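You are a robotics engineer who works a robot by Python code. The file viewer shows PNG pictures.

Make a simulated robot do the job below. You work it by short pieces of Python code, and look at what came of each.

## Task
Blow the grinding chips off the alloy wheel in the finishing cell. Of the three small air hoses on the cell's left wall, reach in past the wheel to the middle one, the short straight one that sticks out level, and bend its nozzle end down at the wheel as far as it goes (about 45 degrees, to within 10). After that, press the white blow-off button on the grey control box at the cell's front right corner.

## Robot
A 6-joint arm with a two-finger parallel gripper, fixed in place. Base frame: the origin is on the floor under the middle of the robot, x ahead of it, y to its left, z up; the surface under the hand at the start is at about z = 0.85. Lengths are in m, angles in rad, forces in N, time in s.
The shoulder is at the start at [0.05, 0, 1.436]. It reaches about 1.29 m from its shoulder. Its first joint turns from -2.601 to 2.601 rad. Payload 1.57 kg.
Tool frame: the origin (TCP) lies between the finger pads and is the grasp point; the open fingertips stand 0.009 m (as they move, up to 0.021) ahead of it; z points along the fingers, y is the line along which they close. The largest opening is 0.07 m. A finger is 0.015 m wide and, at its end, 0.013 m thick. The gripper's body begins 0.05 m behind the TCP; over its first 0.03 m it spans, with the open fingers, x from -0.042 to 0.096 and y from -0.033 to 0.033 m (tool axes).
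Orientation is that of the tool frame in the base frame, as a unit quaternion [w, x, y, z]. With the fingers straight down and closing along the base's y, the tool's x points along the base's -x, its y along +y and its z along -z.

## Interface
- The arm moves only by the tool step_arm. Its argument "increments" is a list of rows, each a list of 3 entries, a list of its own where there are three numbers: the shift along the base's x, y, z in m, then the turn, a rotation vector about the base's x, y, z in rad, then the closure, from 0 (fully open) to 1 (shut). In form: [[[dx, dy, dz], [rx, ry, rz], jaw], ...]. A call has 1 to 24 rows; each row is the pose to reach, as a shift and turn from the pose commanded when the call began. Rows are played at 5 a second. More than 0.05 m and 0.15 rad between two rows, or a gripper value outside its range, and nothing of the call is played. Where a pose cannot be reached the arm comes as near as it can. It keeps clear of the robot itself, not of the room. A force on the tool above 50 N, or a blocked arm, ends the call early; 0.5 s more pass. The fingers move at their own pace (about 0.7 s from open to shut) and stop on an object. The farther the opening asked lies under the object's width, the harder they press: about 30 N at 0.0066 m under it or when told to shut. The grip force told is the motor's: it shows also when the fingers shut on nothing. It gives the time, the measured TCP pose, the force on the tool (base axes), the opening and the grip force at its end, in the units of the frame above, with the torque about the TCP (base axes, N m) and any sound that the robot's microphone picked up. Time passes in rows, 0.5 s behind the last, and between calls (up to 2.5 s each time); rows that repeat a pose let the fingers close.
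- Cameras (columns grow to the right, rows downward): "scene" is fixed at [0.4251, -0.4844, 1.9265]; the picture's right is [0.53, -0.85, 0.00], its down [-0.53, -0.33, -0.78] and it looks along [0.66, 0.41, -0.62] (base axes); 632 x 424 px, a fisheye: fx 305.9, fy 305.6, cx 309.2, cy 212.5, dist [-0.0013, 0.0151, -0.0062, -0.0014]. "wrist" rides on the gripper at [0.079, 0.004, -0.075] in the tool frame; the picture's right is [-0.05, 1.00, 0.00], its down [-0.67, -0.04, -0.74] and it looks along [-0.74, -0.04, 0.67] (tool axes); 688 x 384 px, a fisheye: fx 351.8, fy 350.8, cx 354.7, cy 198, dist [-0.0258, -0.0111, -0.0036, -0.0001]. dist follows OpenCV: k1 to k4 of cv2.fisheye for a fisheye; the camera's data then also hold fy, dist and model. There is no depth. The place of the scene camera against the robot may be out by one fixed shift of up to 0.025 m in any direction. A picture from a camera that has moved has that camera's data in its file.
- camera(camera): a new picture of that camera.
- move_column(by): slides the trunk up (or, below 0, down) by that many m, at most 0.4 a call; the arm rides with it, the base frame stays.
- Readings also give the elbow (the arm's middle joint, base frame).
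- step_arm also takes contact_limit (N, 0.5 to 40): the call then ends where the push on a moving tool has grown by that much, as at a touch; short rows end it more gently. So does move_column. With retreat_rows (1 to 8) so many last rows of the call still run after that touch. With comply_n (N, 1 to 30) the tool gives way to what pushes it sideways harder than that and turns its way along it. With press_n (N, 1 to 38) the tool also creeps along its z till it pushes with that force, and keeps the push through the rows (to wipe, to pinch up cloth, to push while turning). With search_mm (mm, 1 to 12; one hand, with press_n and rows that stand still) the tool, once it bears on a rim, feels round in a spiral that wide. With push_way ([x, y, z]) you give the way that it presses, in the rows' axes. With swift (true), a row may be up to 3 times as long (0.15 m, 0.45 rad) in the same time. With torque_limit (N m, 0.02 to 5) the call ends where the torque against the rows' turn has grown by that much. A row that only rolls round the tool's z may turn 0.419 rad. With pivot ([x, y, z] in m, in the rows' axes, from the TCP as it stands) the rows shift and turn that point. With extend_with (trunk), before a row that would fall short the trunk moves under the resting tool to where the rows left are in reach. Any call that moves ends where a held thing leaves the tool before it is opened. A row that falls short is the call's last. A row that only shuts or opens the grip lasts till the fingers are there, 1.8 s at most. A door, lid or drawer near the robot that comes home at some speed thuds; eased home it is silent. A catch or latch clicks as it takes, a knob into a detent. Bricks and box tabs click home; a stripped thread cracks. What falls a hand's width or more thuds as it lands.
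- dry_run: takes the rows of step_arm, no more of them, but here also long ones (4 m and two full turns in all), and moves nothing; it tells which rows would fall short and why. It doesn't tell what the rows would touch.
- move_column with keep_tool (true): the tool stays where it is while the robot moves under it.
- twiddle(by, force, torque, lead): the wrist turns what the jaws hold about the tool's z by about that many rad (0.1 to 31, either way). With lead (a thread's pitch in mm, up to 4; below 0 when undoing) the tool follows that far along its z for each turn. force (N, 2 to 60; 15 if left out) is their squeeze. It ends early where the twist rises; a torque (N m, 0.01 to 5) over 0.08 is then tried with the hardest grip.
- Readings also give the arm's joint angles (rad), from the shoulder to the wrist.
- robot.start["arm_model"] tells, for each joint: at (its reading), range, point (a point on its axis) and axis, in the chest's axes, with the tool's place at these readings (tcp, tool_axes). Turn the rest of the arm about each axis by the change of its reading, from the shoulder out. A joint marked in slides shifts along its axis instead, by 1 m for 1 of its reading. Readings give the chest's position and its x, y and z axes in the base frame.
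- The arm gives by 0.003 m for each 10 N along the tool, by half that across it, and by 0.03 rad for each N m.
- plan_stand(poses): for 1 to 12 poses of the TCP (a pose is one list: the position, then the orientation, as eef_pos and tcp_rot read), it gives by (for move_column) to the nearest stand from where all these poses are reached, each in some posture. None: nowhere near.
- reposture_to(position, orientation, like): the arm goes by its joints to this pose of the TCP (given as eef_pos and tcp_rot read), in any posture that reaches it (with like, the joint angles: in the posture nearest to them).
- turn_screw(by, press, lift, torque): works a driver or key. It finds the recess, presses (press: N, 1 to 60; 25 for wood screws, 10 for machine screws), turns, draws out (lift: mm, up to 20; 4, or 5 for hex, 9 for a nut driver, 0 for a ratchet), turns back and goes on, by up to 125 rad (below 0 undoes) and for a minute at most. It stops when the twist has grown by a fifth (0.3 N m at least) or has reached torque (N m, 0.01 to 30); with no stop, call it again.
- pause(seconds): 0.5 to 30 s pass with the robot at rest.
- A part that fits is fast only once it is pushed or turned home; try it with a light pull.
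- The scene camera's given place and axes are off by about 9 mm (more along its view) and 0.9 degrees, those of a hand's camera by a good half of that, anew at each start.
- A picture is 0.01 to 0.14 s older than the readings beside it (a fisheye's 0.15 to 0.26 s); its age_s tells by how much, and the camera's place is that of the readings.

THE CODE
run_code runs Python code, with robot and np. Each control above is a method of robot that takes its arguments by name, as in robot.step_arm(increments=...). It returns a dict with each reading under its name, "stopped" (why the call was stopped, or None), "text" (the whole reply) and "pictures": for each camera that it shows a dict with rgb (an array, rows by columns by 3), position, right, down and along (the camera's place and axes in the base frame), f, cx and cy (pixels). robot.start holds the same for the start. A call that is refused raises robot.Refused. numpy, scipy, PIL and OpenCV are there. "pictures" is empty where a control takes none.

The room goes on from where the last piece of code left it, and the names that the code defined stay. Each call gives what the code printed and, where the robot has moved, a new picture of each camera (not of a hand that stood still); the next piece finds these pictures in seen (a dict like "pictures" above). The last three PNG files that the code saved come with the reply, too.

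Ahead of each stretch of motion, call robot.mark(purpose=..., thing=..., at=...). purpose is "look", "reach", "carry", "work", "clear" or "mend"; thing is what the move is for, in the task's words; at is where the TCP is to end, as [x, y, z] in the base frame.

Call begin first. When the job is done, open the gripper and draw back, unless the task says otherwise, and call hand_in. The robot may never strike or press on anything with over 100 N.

Request:
begin()

```text
The code runs in /workdir/runs/start0.
clock: 0.0
eef_pos: [0.917, 0.1692, 1.2501]
tcp_rot: [-0.001, -0.001, 1.0, -0.001]
contact_force: [-1.1, 0.0, -0.1]
wrist_torque: [-0.02, -0.01, -0.02]
width: 0.0696
gripper_force: 0.1
joint angles: [-0.192, 0.0, 0.175, 0.229, 0.0, -1.571, 0.194]
elbow: [0.8141, 0.1514, 1.4347]
trunk travel left (down, up): [-0.931, 0.039]
chest position: [0.0001, 0.0001, 1.4354]
chest axes: [[1.0, 0.0, 0.0], [0.0, 1.0, 0.0], [0.0, 0.0, 1.0]]
at 0 s; pictures: scene, wrist
```

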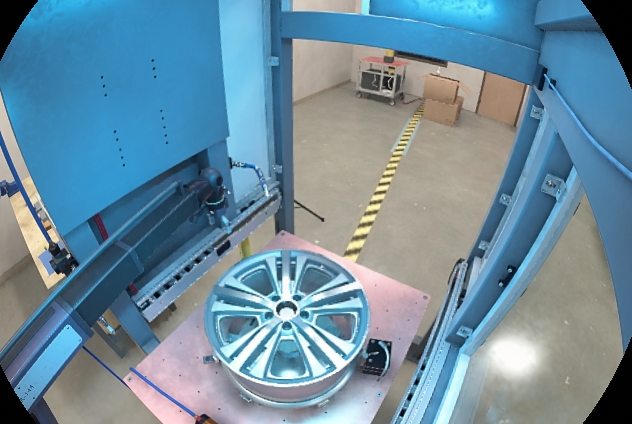

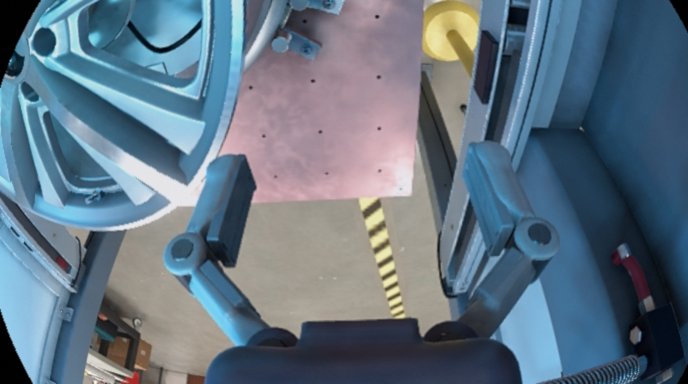

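```python
import cv2, json
from PIL import Image
s=robot.start
print(s.keys())
for k,v in s.items():
    if k not in('pictures',): print(k,v)
for k,p in s['pictures'].items():
    print(k,{a:b for a,b in p.items() if a!='rgb'})
def save(rgb,name,box=None,z=3):
    im=Image.fromarray(rgb)
    if box: im=im.crop(box)
    im=im.resize((int(im.width*z),int(im.height*z)),Image.LANCZOS); im.save(name)
save(s['pictures']['scene']['rgb'],'a.png',z=2.5)
save(s['pictures']['scene']['rgb'],'b.png',(150,120,320,270),z=7)
save(s['pictures']['wrist']['rgb'],'c.png',z=2.2)
```

```text
dict_keys(['stopped', 'text', 'clock', 'eef_pos', 'tcp_rot', 'contact_force', 'wrist_torque', 'width', 'gripper_force', 'joint angles', 'elbow', 'trunk travel left (down, up)', 'chest position', 'chest axes', 'pictures', 'arm_model'])
stopped None
text clock: 0.0
eef_pos: [0.917, 0.1692, 1.2501]
tcp_rot: [-0.001, -0.001, 1.0, -0.001]
contact_force: [-1.1, 0.0, -0.1]
wrist_torque: [-0.02, -0.01, -0.02]
width: 0.0696
gripper_force: 0.1
joint angles: [-0.192, 0.0, 0.175, 0.229, 0.0, -1.571, 0.194]
elbow: [0.8141, 0.1514, 1.4347]
trunk travel left (down, up): [-0.931, 0.039]
chest position: [0.0001, 0.0001, 1.4354]
chest axes: [[1.0, 0.0, 0.0], [0.0, 1.0, 0.0], [0.0, 0.0, 1.0]]
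clock 0.0
eef_pos [0.917, 0.1692, 1.2501]
tcp_rot [-0.001, -0.001, 1.0, -0.001]
contact_force [-1.1, 0.0, -0.1]
wrist_torque [-0.02, -0.01, -0.02]
width 0.0696
gripper_force 0.1
joint angles [-0.192, 0.0, 0.175, 0.229, 0.0, -1.571, 0.194]
elbow [0.8141, 0.1514, 1.4347]
trunk travel left (down, up) [-0.931, 0.039]
chest position [0.0001, 0.0001, 1.4354]
chest axes [[1.0, 0.0, 0.0], [0.0, 1.0, 0.0], [0.0, 0.0, 1.0]]
arm_model {'at': [-0.19286, 0.00017, 0.17418, 0.22846, -0.00017, -1.5708, 0.19286], 'range': [[-2.56563, 2.56563], [0.0, 0.0], [0.0, 0.31416], [0.0, 0.31416], [-2.86234, 2.86234], [-2.00713, 2.00713], [-3.00197, 3.00197]], 'point': [[0.05, 0.0, -0.1098], [0.05, 0.0, 0.0002], [0.5743, 0.1023, 0.0002], [0.8181, 0.15, 0.0002], [0.8181, 0.15, 0.0002], [0.9163, 0.1691, 0.0002], [0.9163, 0.1691, -0.0648]], 'axis': [[0.0, 0.0, -1.0], [0.0, 0.0, 0.0], [0.9815, 0.1917, 0.0], [0.9815, 0.1917, 0.0], [0.9815, 0.1917, 0.0], [0.1917, -0.9815, 0.0001], [0.0, -0.0001, -1.0]], 'slides': [False, False, True, True, False, False, False], 'tcp': [0.9163, 0.1691, -0.1859], 'tool_axes': [[-1.0, 0.0, 0.0], [0.0, 1.0, -0.0001], [0.0, -0.0001, -1.0]]}
scene {'position': array([ 0.4251, -0.4844,  1.9265]), 'right': array([ 0.5285, -0.849 ,  0.    ]), 'down': array([-0.5289, -0.3292, -0.7822]), 'along': array([ 0.6641,  0.4134, -0.623 ]), 'f': 305.9, 'cx': 309.2, 'cy': 212.5, 'fy': 305.6, 'dist': array([-0.0013,  0.0151, -0.0062, -0.0014]), 'model': 'fisheye', 'age_s': 0.207}
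wrist {'position': array([0.8381, 0.1746, 1.3246]), 'right': array([ 5.270e-02,  9.986e-01, -8.000e-04]), 'down': array([ 0.6657, -0.0345,  0.7454]), 'along': array([ 0.7444, -0.0399, -0.6666]), 'f': 351.8, 'cx': 354.7, 'cy': 198.0, 'fy': 350.8, 'dist': array([-0.0258, -0.0111, -0.0036, -0.0001]), 'model': 'fisheye', 'age_s': 0.184}
at 0 s; pictures: a.png, b.png, c.png
```

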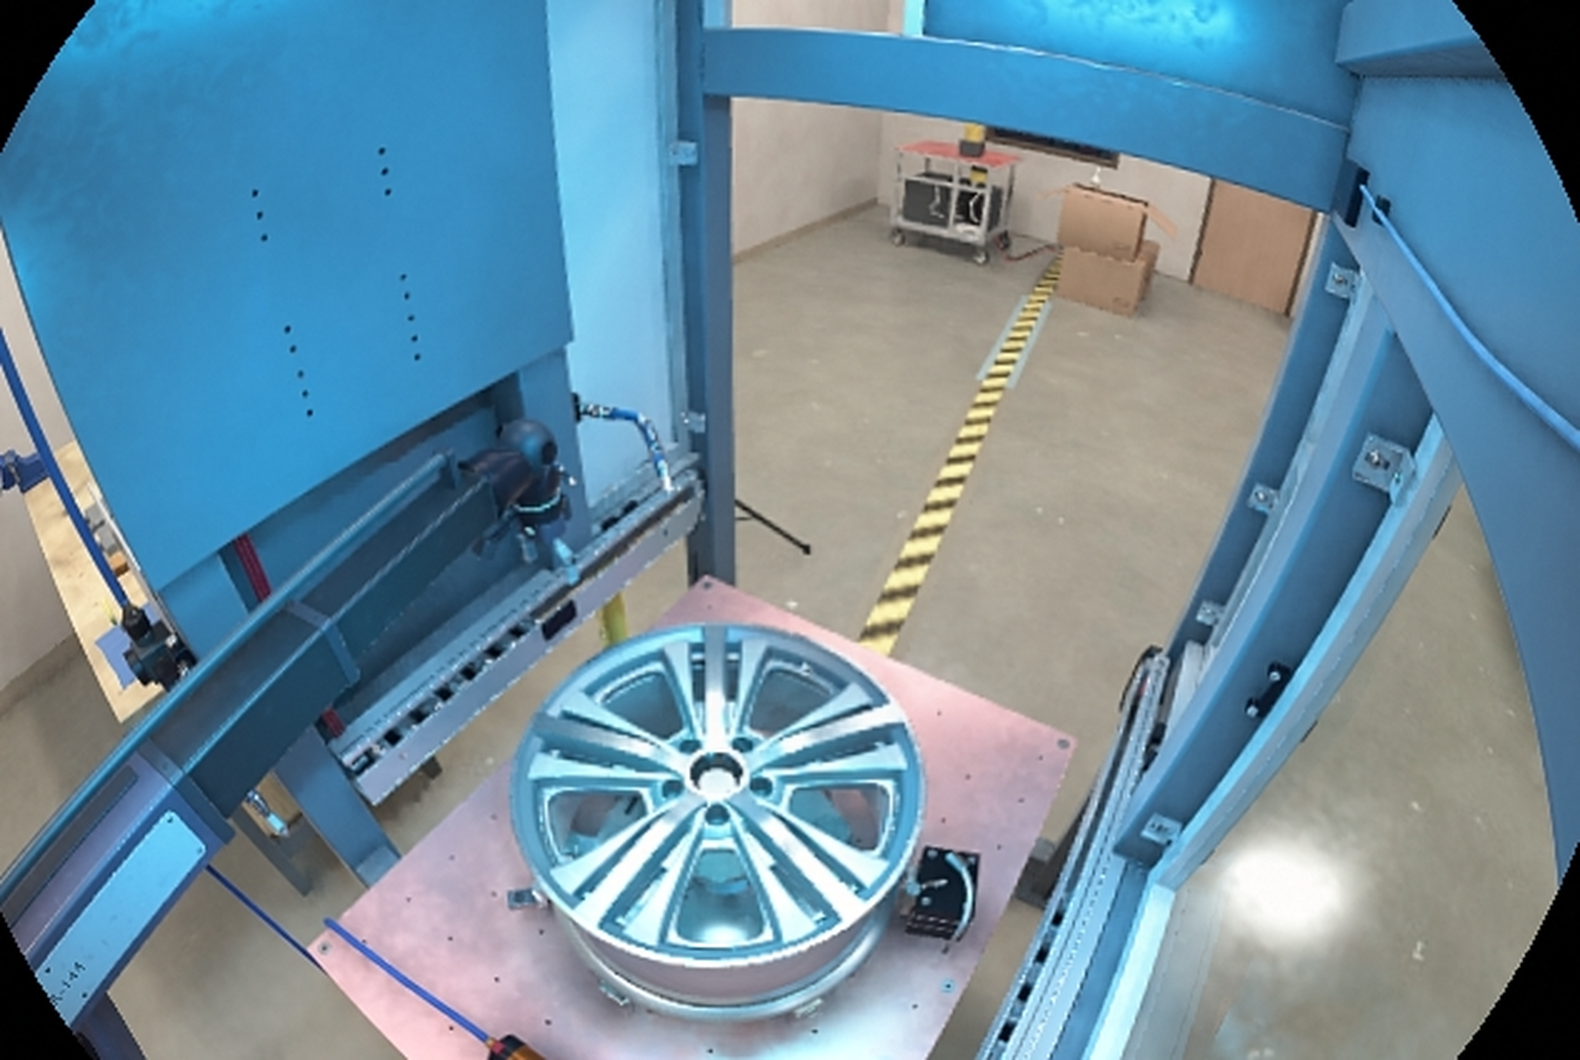

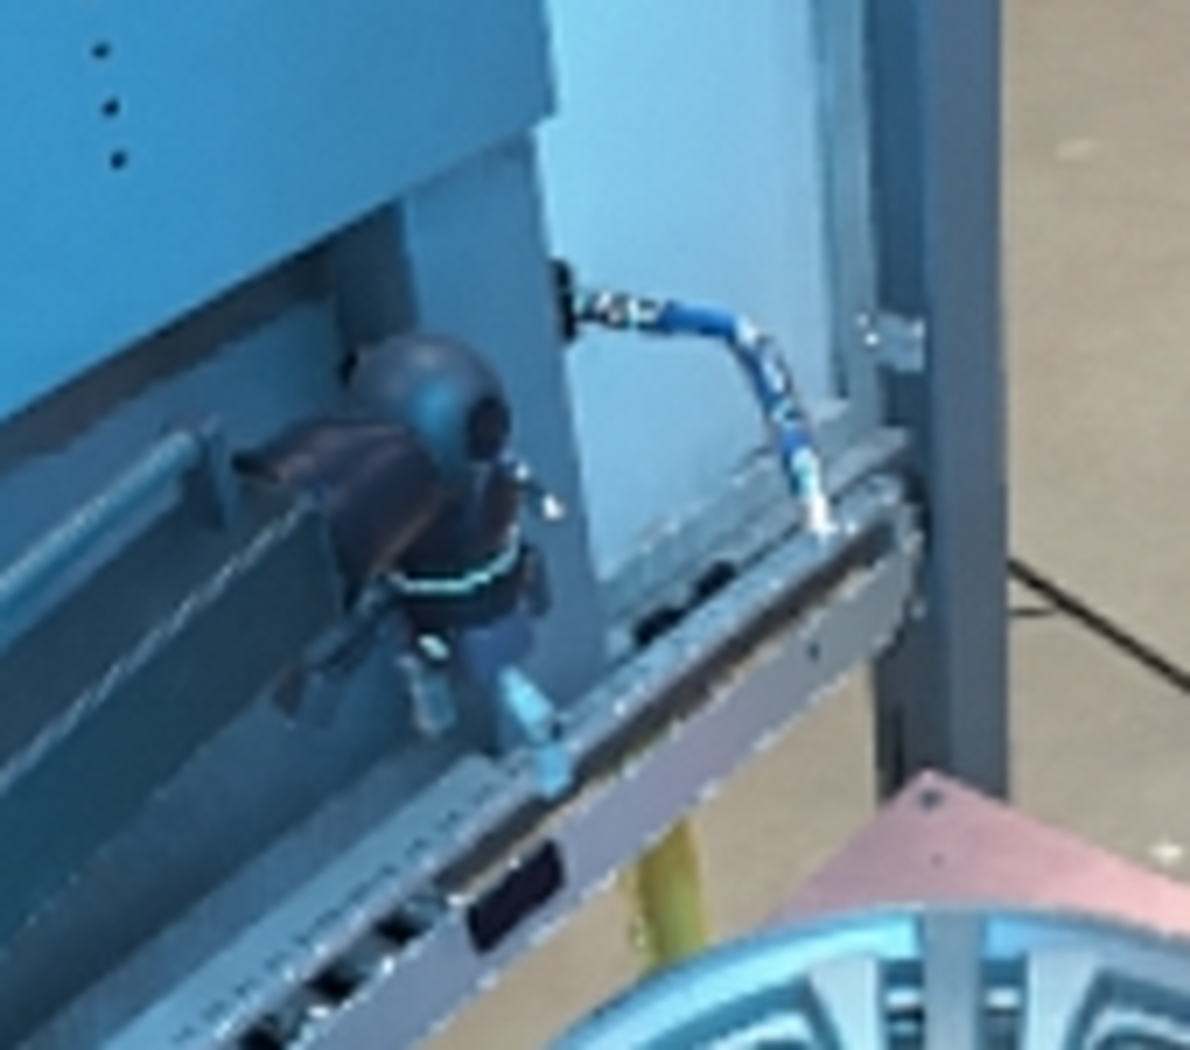

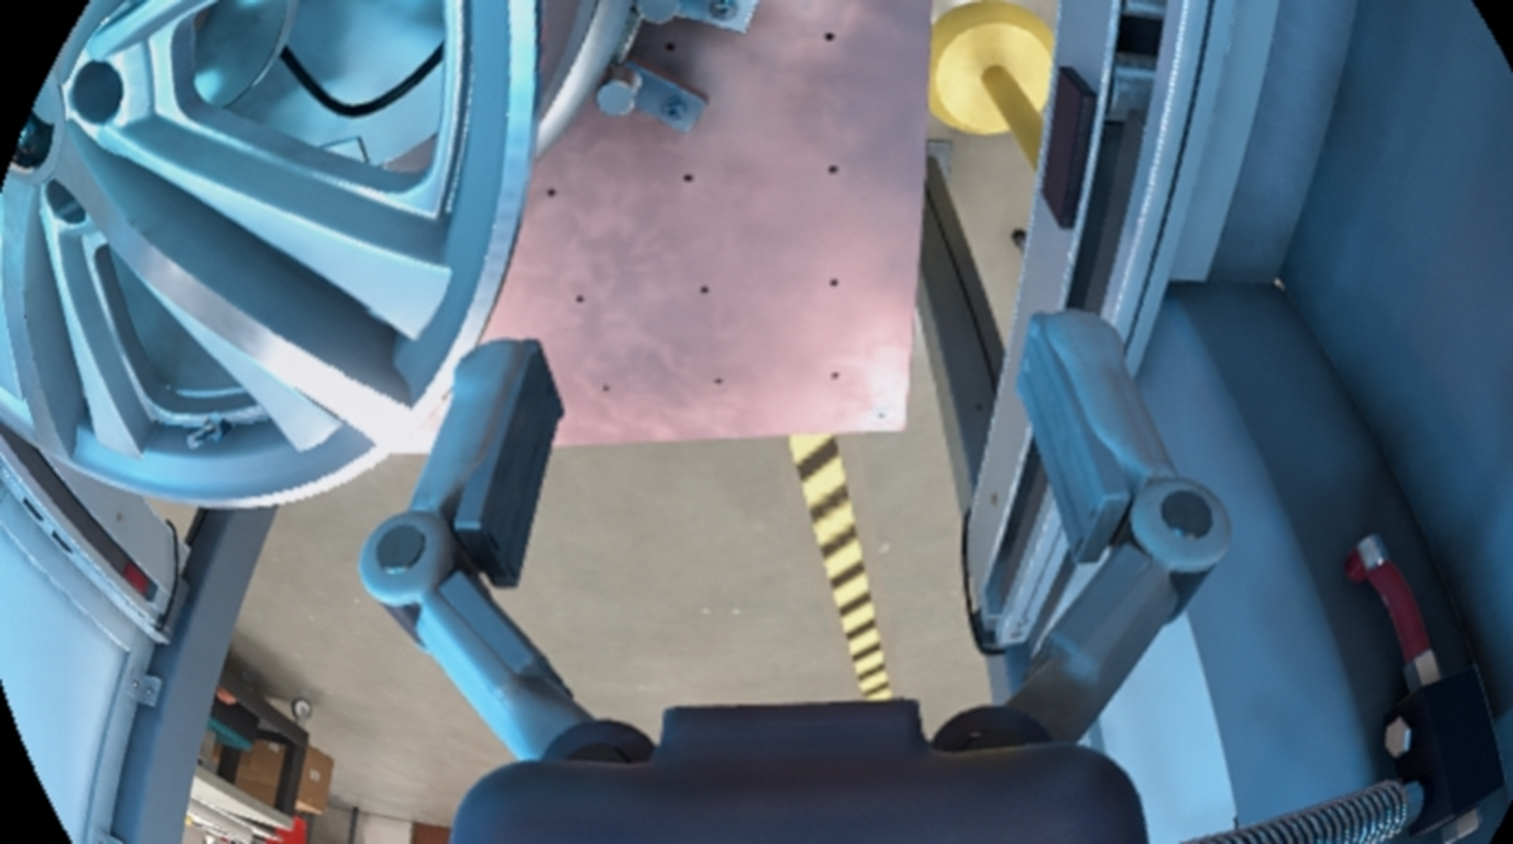

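```python
from scipy.spatial.transform import Rotation as Rot
np.set_printoptions(precision=4,suppress=True)
def KD(p): return np.array([[p['f'],0,p['cx']],[0,p['fy'],p['cy']],[0,0,1.]]),np.array(p['dist'],float)
def Rm(p): return np.array([p['right'],p['down'],p['along']]).T
def ray(p,u,v):
    x=(u-p['cx'])/p['f'];y=(v-p['cy'])/p['fy'];td=np.hypot(x,y);k=p['dist'];t=td
    for _ in range(30):
        f=t*(1+k[0]*t**2+k[1]*t**4+k[2]*t**6+k[3]*t**8)-td
        t-=f/(1+3*k[0]*t**2+5*k[1]*t**4+7*k[2]*t**6+9*k[3]*t**8)
    d=np.array([x/td*np.sin(t),y/td*np.sin(t),np.cos(t)])
    d=Rm(p)@d
    return d/np.linalg.norm(d)
def proj(p,P):
    P=np.atleast_2d(P); c=(P-p['position'])@Rm(p)
    r=np.hypot(c[:,0],c[:,1])+1e-12;t=np.arctan2(r,c[:,2]);k=p['dist']
    td=t*(1+k[0]*t**2+k[1]*t**4+k[2]*t**6+k[3]*t**8)
    o=np.stack([p['cx']+p['f']*td*c[:,0]/r,p['cy']+p['fy']*td*c[:,1]/r],1)
    o[t>1.35]=-1000
    return o
def tri(obs):
    A=np.zeros((3,3));b=np.zeros(3)
    for p,u,v in obs:
        d=ray(p,u,v);M=np.eye(3)-np.outer(d,d);A+=M;b+=M@p['position']
    X=np.linalg.solve(A,b)
    return X,[np.round(proj(p,X)[0]-[u,v],1) for p,u,v in obs]
def onplane(p,u,v,ax,val):
    d=ray(p,u,v);return p['position']+d*(val-p['position'][ax])/d[ax]
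def view(p,d,fov=50,W=1000,H=800,up=(0,0,1)):
    d=np.array(d,float);d/=np.linalg.norm(d);r=np.cross(d,up);r/=np.linalg.norm(r);dn=np.cross(d,r)
    f=W/2/np.tan(np.radians(fov/2))
    u,v=np.meshgrid(np.arange(W)-W/2,np.arange(H)-H/2)
    P=p['position']+(d+u.reshape(-1,1)/f*r+v.reshape(-1,1)/f*dn)
    m=proj(p,P).reshape(H,W,2).astype(np.float32)
    return cv2.remap(p['rgb'],m[...,0],m[...,1],cv2.INTER_CUBIC)
def gam(im,g=0.6): return (255*(im/255.)**g).astype(np.uint8)
def crop(p,name,box,z=6,g=1,step=10):
    im=gam(p['rgb'],g)[box[1]:box[3],box[0]:box[2]]
    im=cv2.resize(im,None,fx=z,fy=z,interpolation=cv2.INTER_CUBIC)
    for u in range(-(-box[0]//step)*step,box[2],step):
        x=int((u-box[0]+.5)*z);cv2.line(im,(x,0),(x,8),(255,255,0),1);cv2.putText(im,str(u),(x-12,22),0,.4,(255,255,0),1)
    for v in range(-(-box[1]//step)*step,box[3],step):
        y=int((v-box[1]+.5)*z);cv2.line(im,(0,y),(8,y),(255,255,0),1);cv2.putText(im,str(v),(10,y+4),0,.4,(255,255,0),1)
    Image.fromarray(im).save(name)
S0=s['pictures']['scene'];W0=s['pictures']['wrist']
print('tcp in scene',proj(S0,s['eef_pos']))
print('table corner far left',tri([(S0,282.5,234),(W0,400,188.5)]))
print('hub',tri([(S0,286,309),(W0,5,62)]))
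print('dark pad',tri([(S0,223,248),(W0,486,66)]))
print(ray(W0,622,250),ray(W0,647,305))
Image.fromarray(gam(view(W0,ray(W0,600,280),70))).save('a.png')
crop(S0,'b.png',(0,160,160,360),z=6,g=.7)
crop(S0,'c.png',(110,324,310,424),z=6,g=.8)
```

```text
tcp in scene [[223.0325 228.1877]]
table corner far left (array([1.3228, 0.2348, 0.8737]), [array([-0.1,  0.5]), array([0.3, 1.3])])
hub (array([ 0.8479, -0.1438,  1.1219]), [array([ 2.1, -2.5]), array([  0.6, -10.6])])
dark pad (array([0.9842, 0.292 , 1.0301]), [array([ 0., -0.]), array([-0. , -0.1])])
[ 0.6508  0.6642 -0.3678] [ 0.6755  0.7085 -0.2043]
at 0 s; pictures: a.png, b.png, c.png
```

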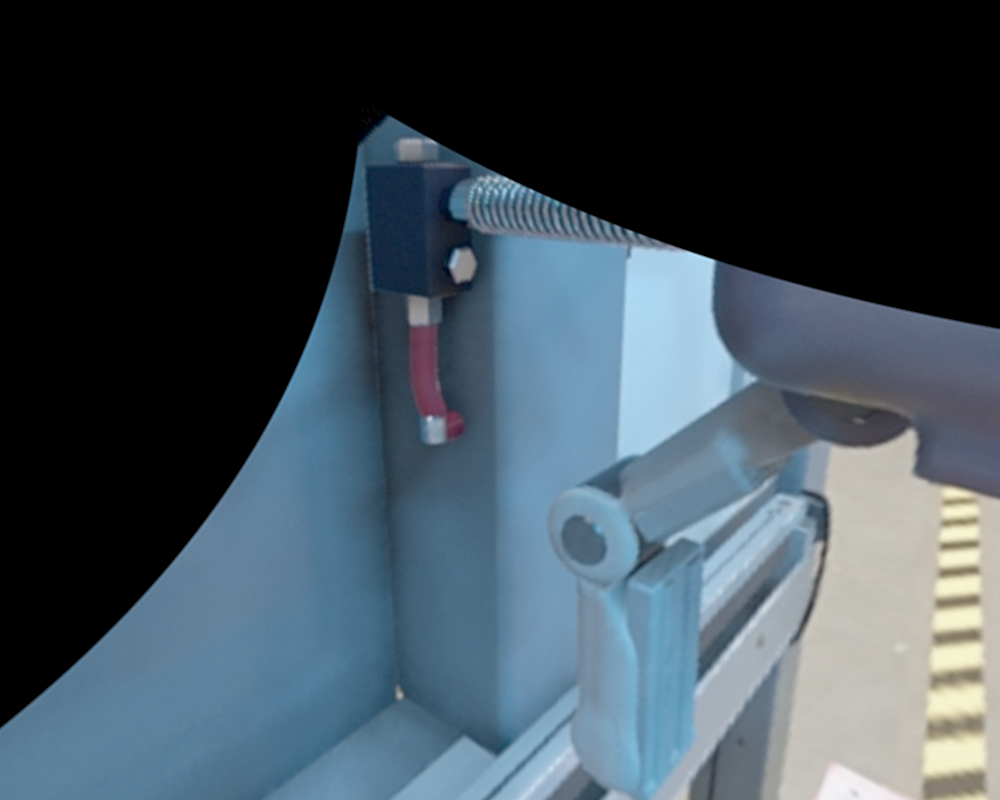

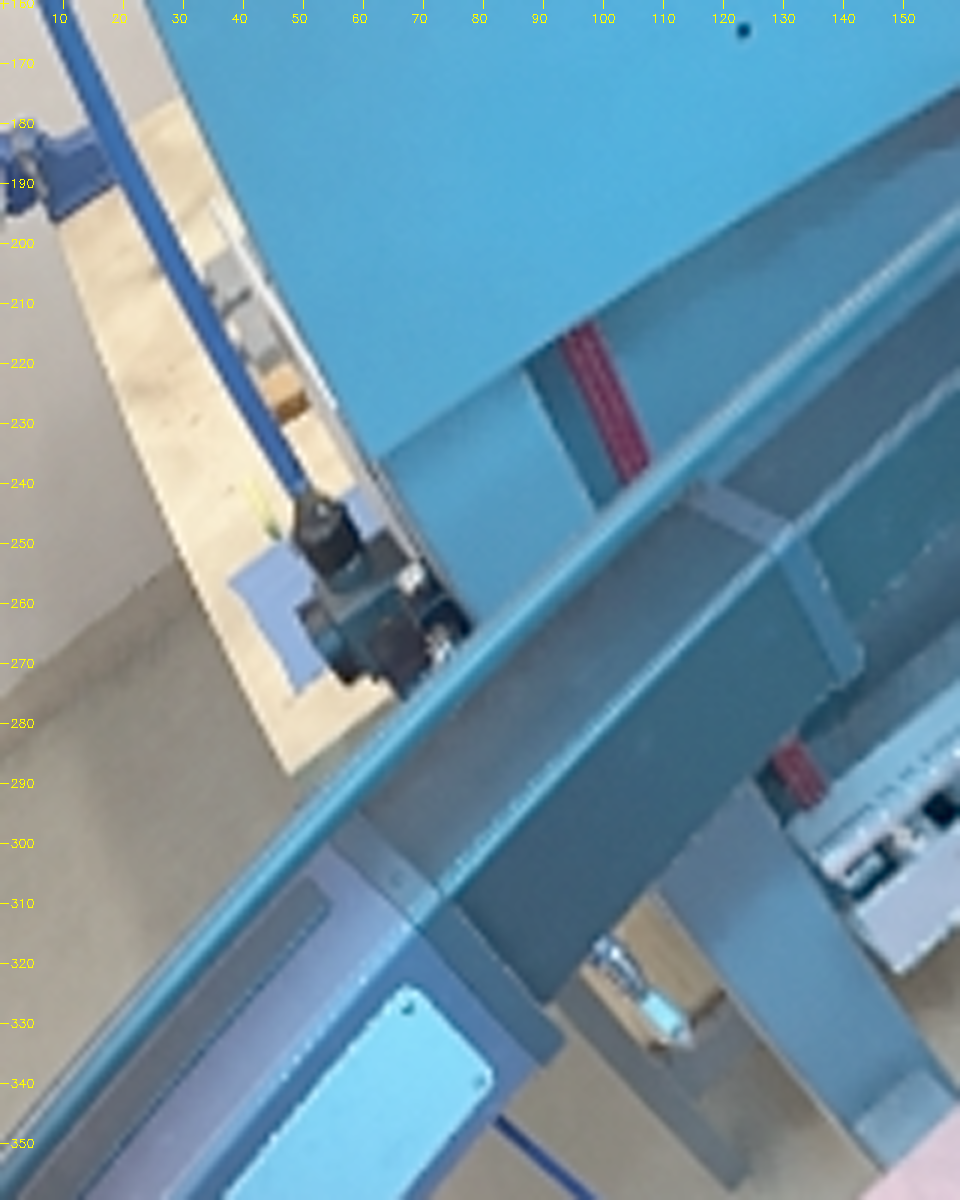

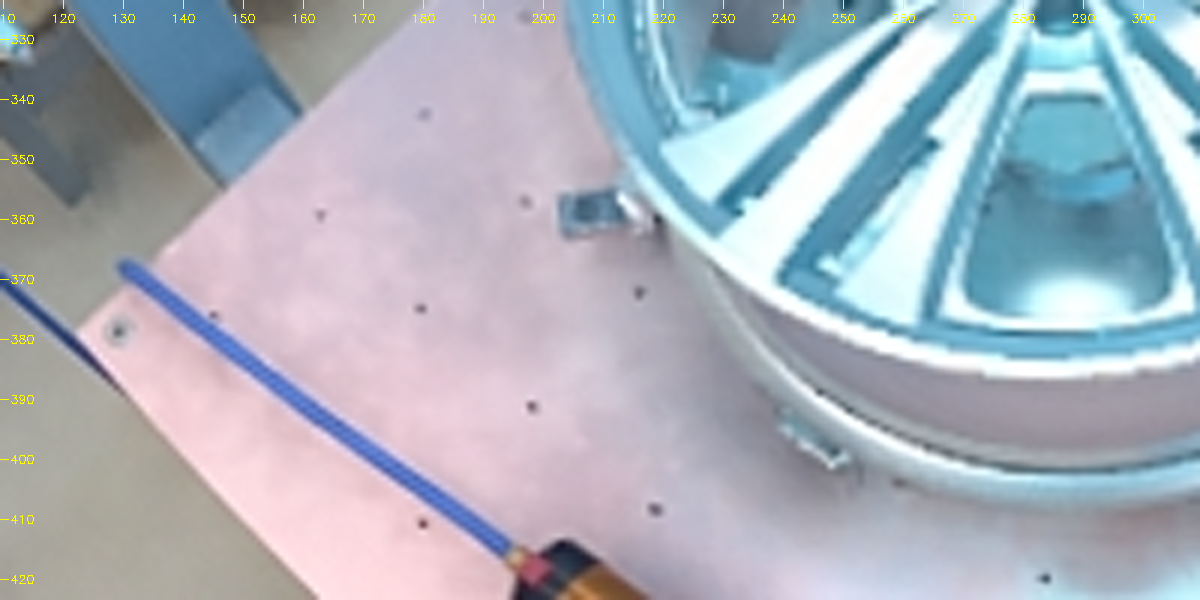

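```python
crop(W0,'a.png',(510,230,688,384),z=6,g=.6)
crop(S0,'b.png',(185,150,275,240),z=11,g=.7)
r1=ray(W0,640,365);r2=ray(W0,580,379)
n=np.cross(r1,r2);n/=np.linalg.norm(n)
print(r1,r2,n)
for uv in [(228.5,191.5),(223.5,187)]:
    d=ray(S0,*uv);t=n@(W0['position']-S0['position'])/(n@d);print(S0['position']+t*d)
print('post corner',tri([(S0,221,228),(W0,531,129)]))
crop(S0,'c.png',(330,224,632,424),z=4,g=.8,step=20)
```

```text
[ 0.7333  0.6772 -0.0604] [ 0.8375  0.5383 -0.0941] [-0.1773  0.1047 -0.9786]
[1.0453 0.2557 1.2957]
[1.0552 0.2921 1.2978]
post corner (array([1.0183, 0.3232, 1.0954]), [array([-0.5,  1.3]), array([0.6, 6.5])])
at 0 s; pictures: a.png, b.png, c.png
```

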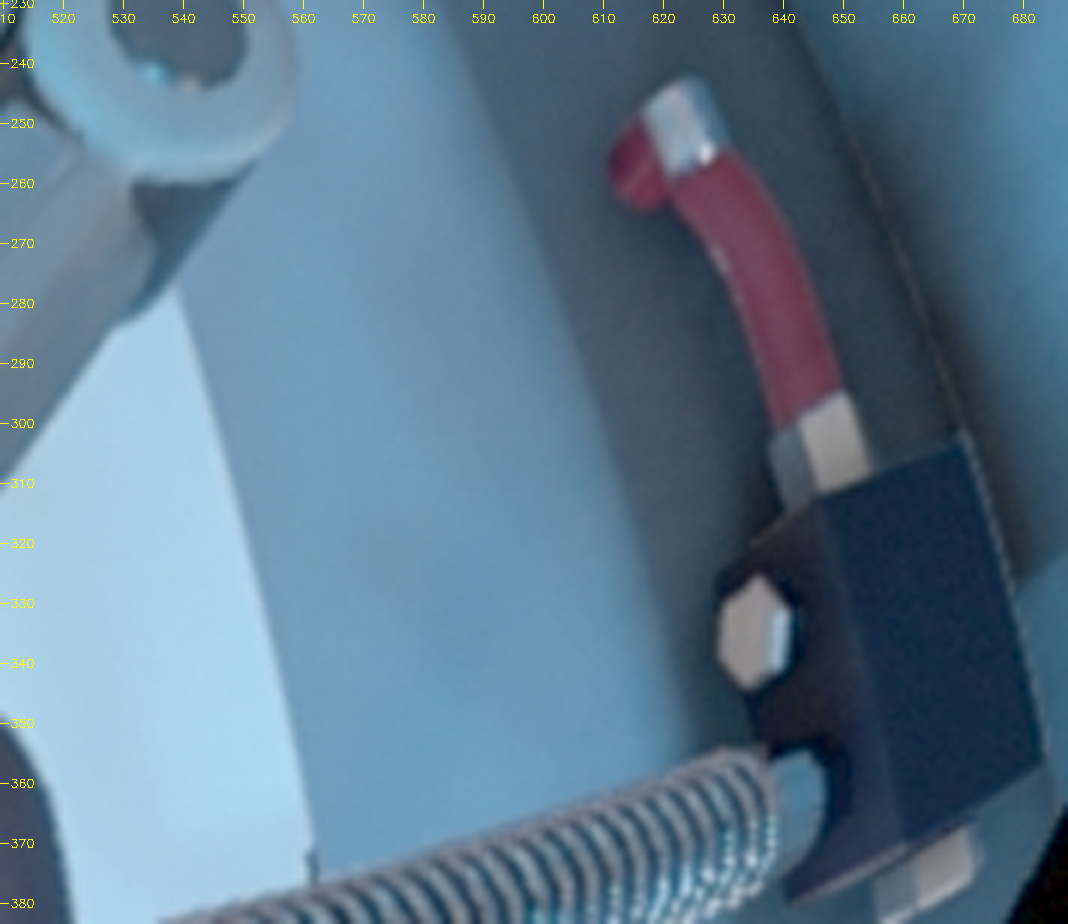

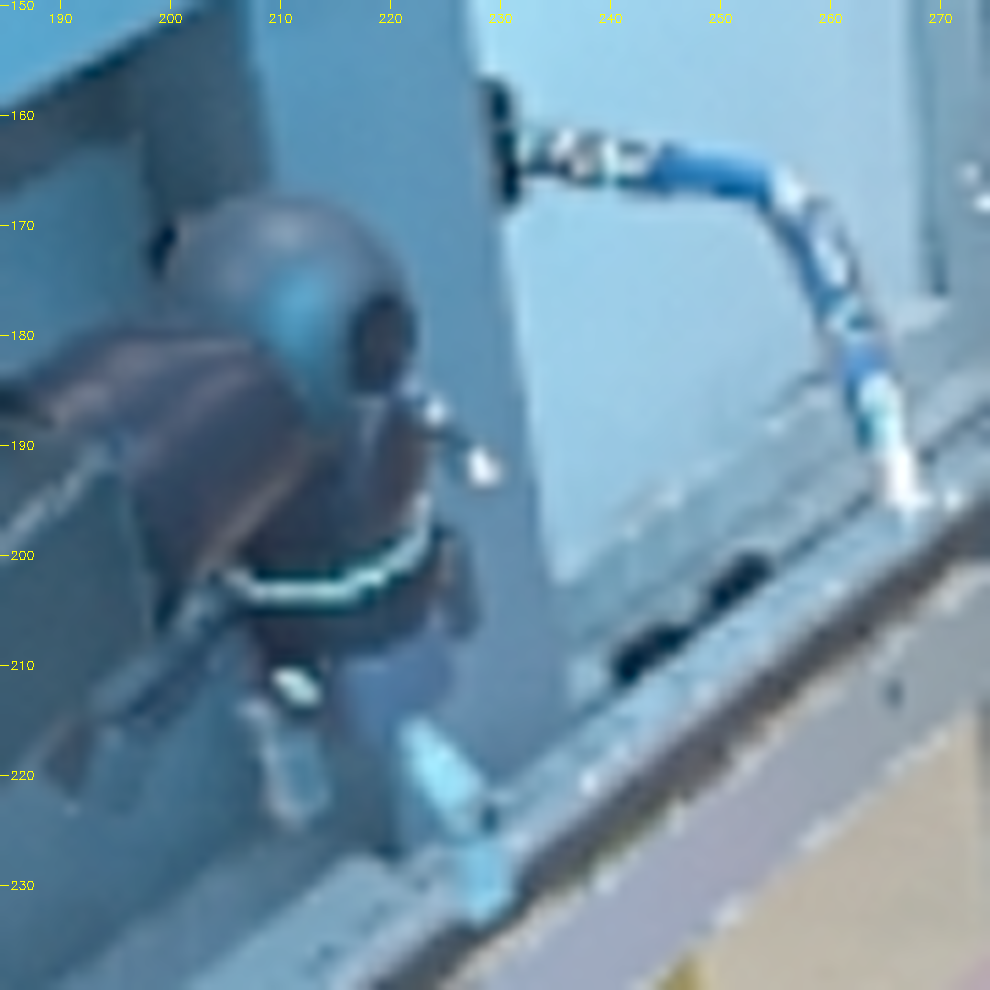

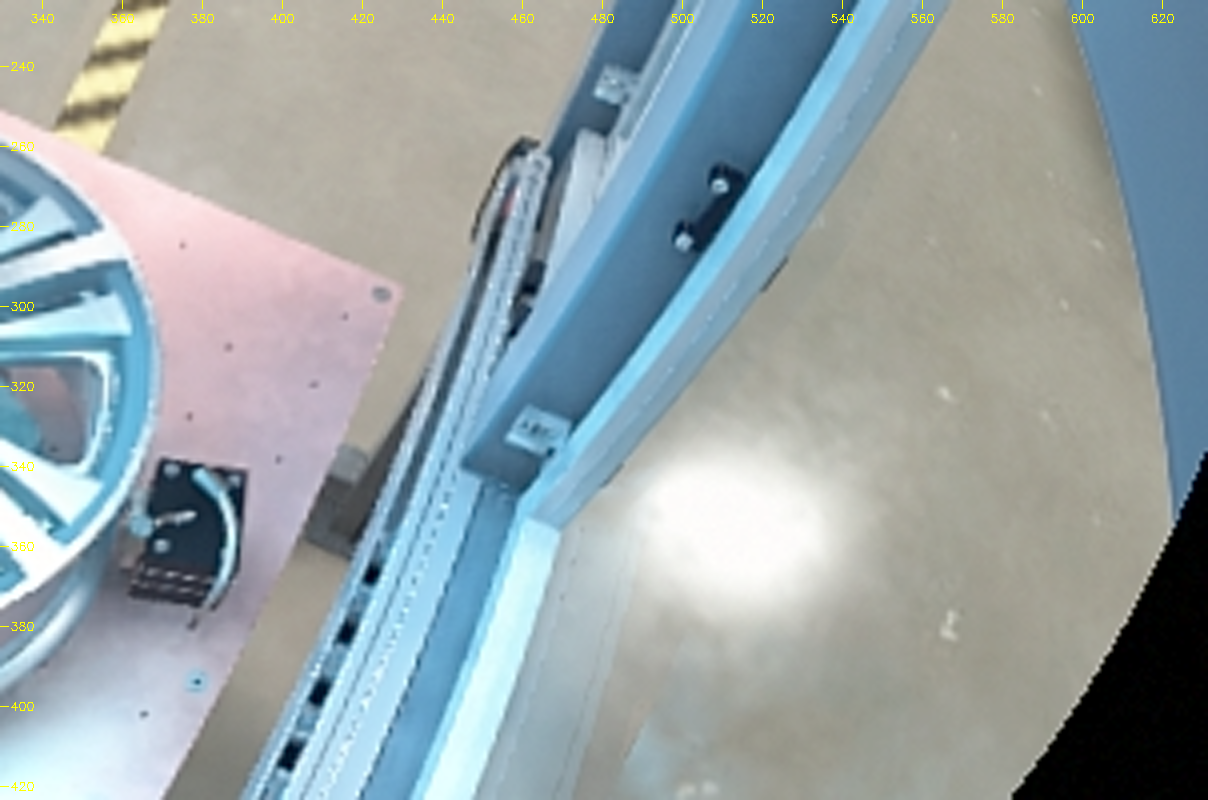

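```python
for yy in (0.33,0.36):
    print(yy,'front hose base',onplane(S0,73,267,1,yy),'post near edge',onplane(S0,108,308,1,yy),'post far edge',onplane(S0,98,243,1,yy),'panel corner',onplane(S0,62,236,1,yy),onplane(S0,229,136,1,yy),'far hose base',onplane(S0,232,163,1,yy),'far post',onplane(S0,208,160,1,yy),onplane(S0,233,195,1,yy))
for xx in (0.48,0.5,0.52,0.55): print('front hose tip',onplane(S0,114,334,0,xx))
for uv in [(122,379),(282,230),(430,295),(130,368),(195,417)]: print('table',onplane(S0,*uv,2,0.865))
Rd=np.diag([-1.,1,-1])
def Rof(r): q=r['tcp_rot'];return Rot.from_quat([q[1],q[2],q[3],q[0]])
def Q(R): q=R.as_quat();return [q[3],q[0],q[1],q[2]]
def ori(pitch,yaw=0,rollx=0): return Rot.from_euler('x',rollx,degrees=True)*Rot.from_euler('z',yaw,degrees=True)*Rot.from_euler('y',-pitch,degrees=True)*Rot.from_matrix(Rd)
cmd={'p':np.array(s['eef_pos']),'R':Rof(s)}
def rows_to(p,R,j0,j1,n=None,v=0.035,w=0.11):
    dp=np.array(p)-cmd['p'];rv=(R*cmd['R'].inv()).as_rotvec()
    if n is None: n=int(np.ceil(max(np.linalg.norm(dp)/v,np.linalg.norm(rv)/w,2)*1.25))
    t=np.arange(1,n+1)/n; e=0.5*t+0.5*(3*t*t-2*t**3)
    return [[(dp*a).tolist(),(rv*a).tolist(),float(j0+(j1-j0)*b)] for a,b in zip(e,t)]
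def go(rows,**k):
    r=robot.step_arm(increments=rows,**k)
    if r['stopped'] is None and not k:
        cmd['p']=cmd['p']+np.array(rows[-1][0]);cmd['R']=Rot.from_rotvec(rows[-1][1])*cmd['R']
    else:
        cmd['p']=np.array(r['eef_pos']);cmd['R']=Rof(r)
    print(r['text']);return r
print(ori(55).as_matrix())
rows=rows_to([0.985,0.235,1.355],ori(55,10),0,1)
print(len(rows),robot.dry_run(increments=rows)['text'])
```

```text
0.33 front hose base [0.4421 0.33   1.3708] post near edge [0.4573 0.33   1.1524] post far edge [0.549  0.33   1.3843] panel corner [0.4638 0.33   1.4759] [1.1563 0.33   1.4616] far hose base [1.1516 0.33   1.3448] far post [1.0364 0.33   1.4149] [1.1285 0.33   1.2021]
0.36 front hose base [0.4427 0.36   1.3503] post near edge [0.4585 0.36   1.1239] post far edge [0.5536 0.36   1.3643] panel corner [0.4652 0.36   1.4593] [1.1832 0.36   1.4444] far hose base [1.1784 0.36   1.3234] far post [1.059 0.36  1.396] [1.1544 0.36   1.1754]
front hose tip [ 0.48   -4.1065  5.8859]
front hose tip [ 0.5    -5.426   7.3283]
front hose tip [ 0.52   -6.7455  8.7707]
front hose tip [ 0.55   -8.7248 10.9343]
table [0.3078 0.2872 0.865 ]
table [1.3572 0.2629 0.865 ]
table [ 1.3417 -0.5419  0.865 ]
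table [0.3644 0.2981 0.865 ]
table [ 0.4042 -0.0405  0.865 ]
[[-0.5736  0.      0.8192]
 [ 0.      1.      0.    ]
 [-0.8192  0.     -0.5736]]
12 would fall short: row 1, 2, 3, 4, 5, 6, 7, 8, 9, 10, 11, 12 (row 1: the arm can't take that pose from this posture; short by 0.007 m and 0.035 rad; no clear posture reaches the last pose from here; with extend_with the robot looks for a place from which the rows are in reach)
at 0 s; pictures: scene, wrist
```

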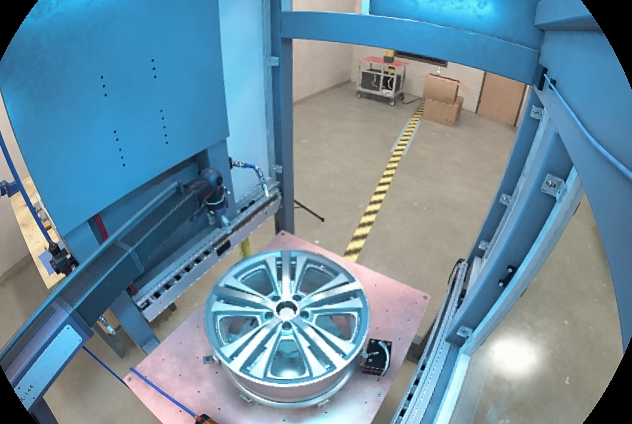

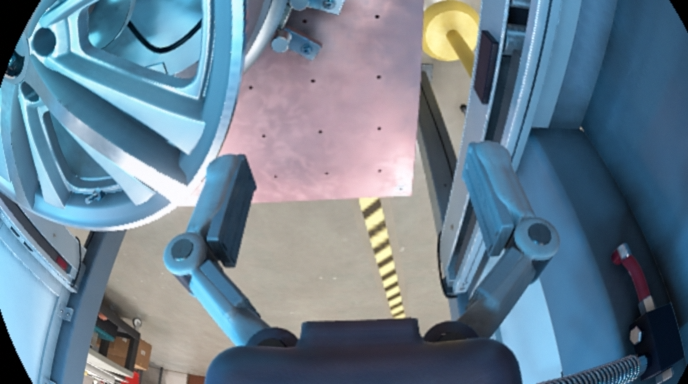

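```python
for rows in ([[[0,0,0.01],[0,0,0],0]],[[[0,0,-0.02],[0,0,0],0]],[[[0.02,0.02,0],[0,0,0],0]],[[[0,0,-0.002],[0,0,0],0]],[[[0,0,-0.004],[0,0,0],0]]):
    print(rows,robot.dry_run(increments=rows)['text'])
L=0.1861
def wrist_of(p,R): return np.array(p)-L*R.as_matrix()[:,2]
def rows_w(wxy,R,j0,j1,n=None,v=0.035,w=0.11):
    w0=wrist_of(cmd['p'],cmd['R']);dw=np.array([wxy[0]-w0[0],wxy[1]-w0[1],0]);rv=(R*cmd['R'].inv()).as_rotvec()
    if n is None: n=int(np.ceil(max(np.linalg.norm(dw)/v,np.linalg.norm(rv)/w,2)*1.25))
    t=np.arange(1,n+1)/n; e=0.5*t+0.5*(3*t*t-2*t**3);out=[]
    for a,b in zip(e,t):
        Ri=Rot.from_rotvec(rv*a)*cmd['R'];p=w0+dw*a+L*Ri.as_matrix()[:,2]
        out.append([(p-cmd['p']).tolist(),(rv*a).tolist(),float(j0+(j1-j0)*b)])
    return out
rows=rows_w([0.815,0.2],ori(63,12),0,1)
print(len(rows),cmd['p']+rows[-1][0],robot.dry_run(increments=rows)['text'])
for yy in (0.15,0.2,0.25): print('front hose tip',onplane(S0,114,334,1,yy),'far tip',onplane(S0,267,196,1,yy))
```

```text
[[[0, 0, 0.01], [0, 0, 0], 0]] would fall short: row 1 (row 1: the arm can't take that pose from this posture; short by 0.01 m and 0.0 rad; no clear posture reaches the last pose from here; with extend_with the robot looks for a place from which the rows are in reach)
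[[[0, 0, -0.02], [0, 0, 0], 0]] would fall short: row 1 (row 1: the arm can't take that pose from this posture; short by 0.02 m and 0.0 rad; no clear posture reaches the last pose from here; with extend_with the robot looks for a place from which the rows are in reach)
[[[0.02, 0.02, 0], [0, 0, 0], 0]] every row is in reach
[[[0, 0, -0.002], [0, 0, 0], 0]] every row is in reach
[[[0, 0, -0.004], [0, 0, 0], 0]] would fall short: row 1 (row 1: the arm can't take that pose from this posture; short by 0.004 m and 0.0 rad; no clear posture reaches the last pose from here; with extend_with the robot looks for a place from which the rows are in reach)
13 [0.9772 0.2345 1.3517] every row is in reach
front hose tip [0.4155 0.15   1.233 ] far tip [1.1405 0.15   1.2561]
front hose tip [0.4147 0.2    1.1784] far tip [1.1969 0.2    1.2033]
front hose tip [0.414  0.25   1.1237] far tip [1.2533 0.25   1.1504]
at 0 s; pictures: scene, wrist
```

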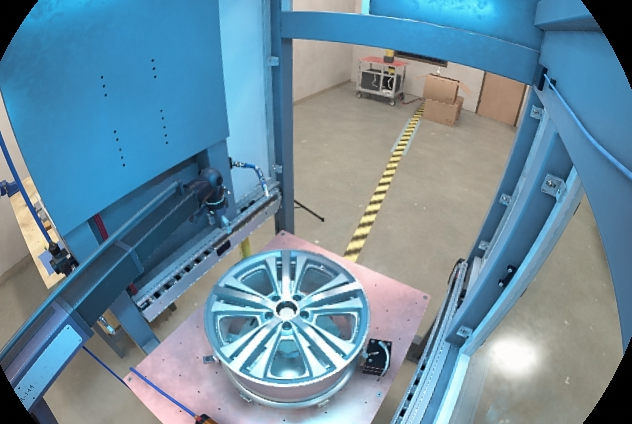

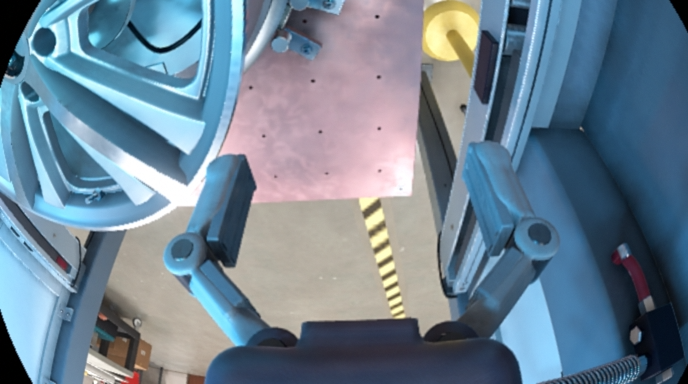

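```python
rows=rows_w([0.818,0.195],ori(63,15),0,1)
robot.mark(purpose='reach',thing='middle air hose',at=(cmd['p']+rows[-1][0]).tolist())
r=go(rows)
```

```text
clock: 3.1
eef_pos: [0.9773, 0.2374, 1.35]
tcp_rot: [0.52, -0.109, 0.845, 0.068]
contact_force: [0.1, -0.8, 0.0]
wrist_torque: [-0.02, 0.0, -0.01]
width: 0.0
gripper_force: 23.5
joint angles: [-0.25, 0.0, 0.129, 0.182, 0.016, -0.468, -0.016]
elbow: [0.7194, 0.1689, 1.4343]
joints allow a turn about the tool's z of: [2.967, -2.967]
trunk travel left (down, up): [-0.931, 0.039]
chest position: [0.0, 0.0002, 1.4351]
chest axes: [[1.0, 0.0, 0.0001], [0.0, 1.0, 0.0], [-0.0001, 0.0, 1.0]]
at 3 s; pictures: scene, wrist
```

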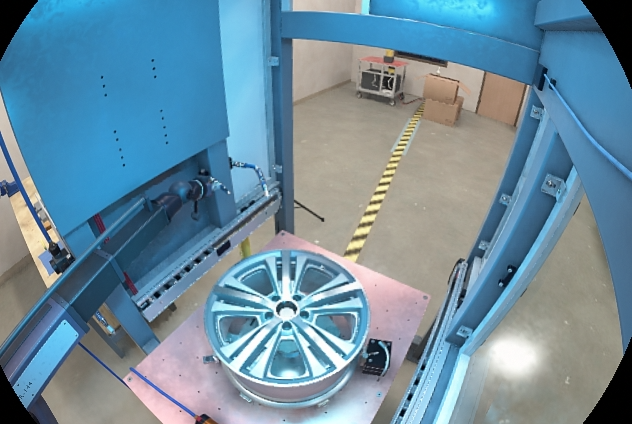

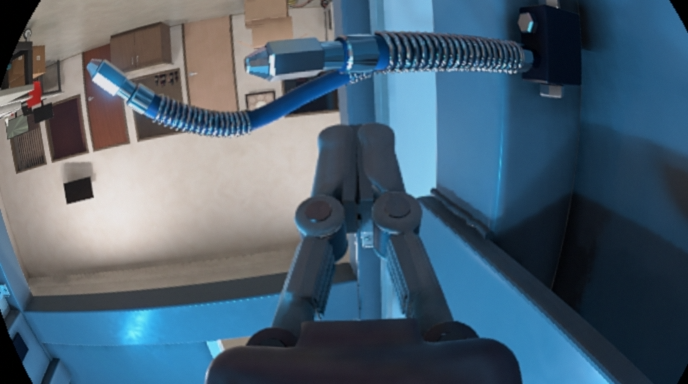

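```python
S1=seen['scene'];W1=robot.camera(camera='wrist')['pictures']['wrist']
crop(W1,'a.png',(480,0,600,110),z=8,g=.6)
crop(W1,'b.png',(230,10,410,110),z=7,g=.7)
crop(S1,'c.png',(185,150,275,240),z=11,g=.7)
print(W1['position'])
```

```text
[0.8776 0.2173 1.315 ]
at 3 s; pictures: a.png, b.png, c.png
```

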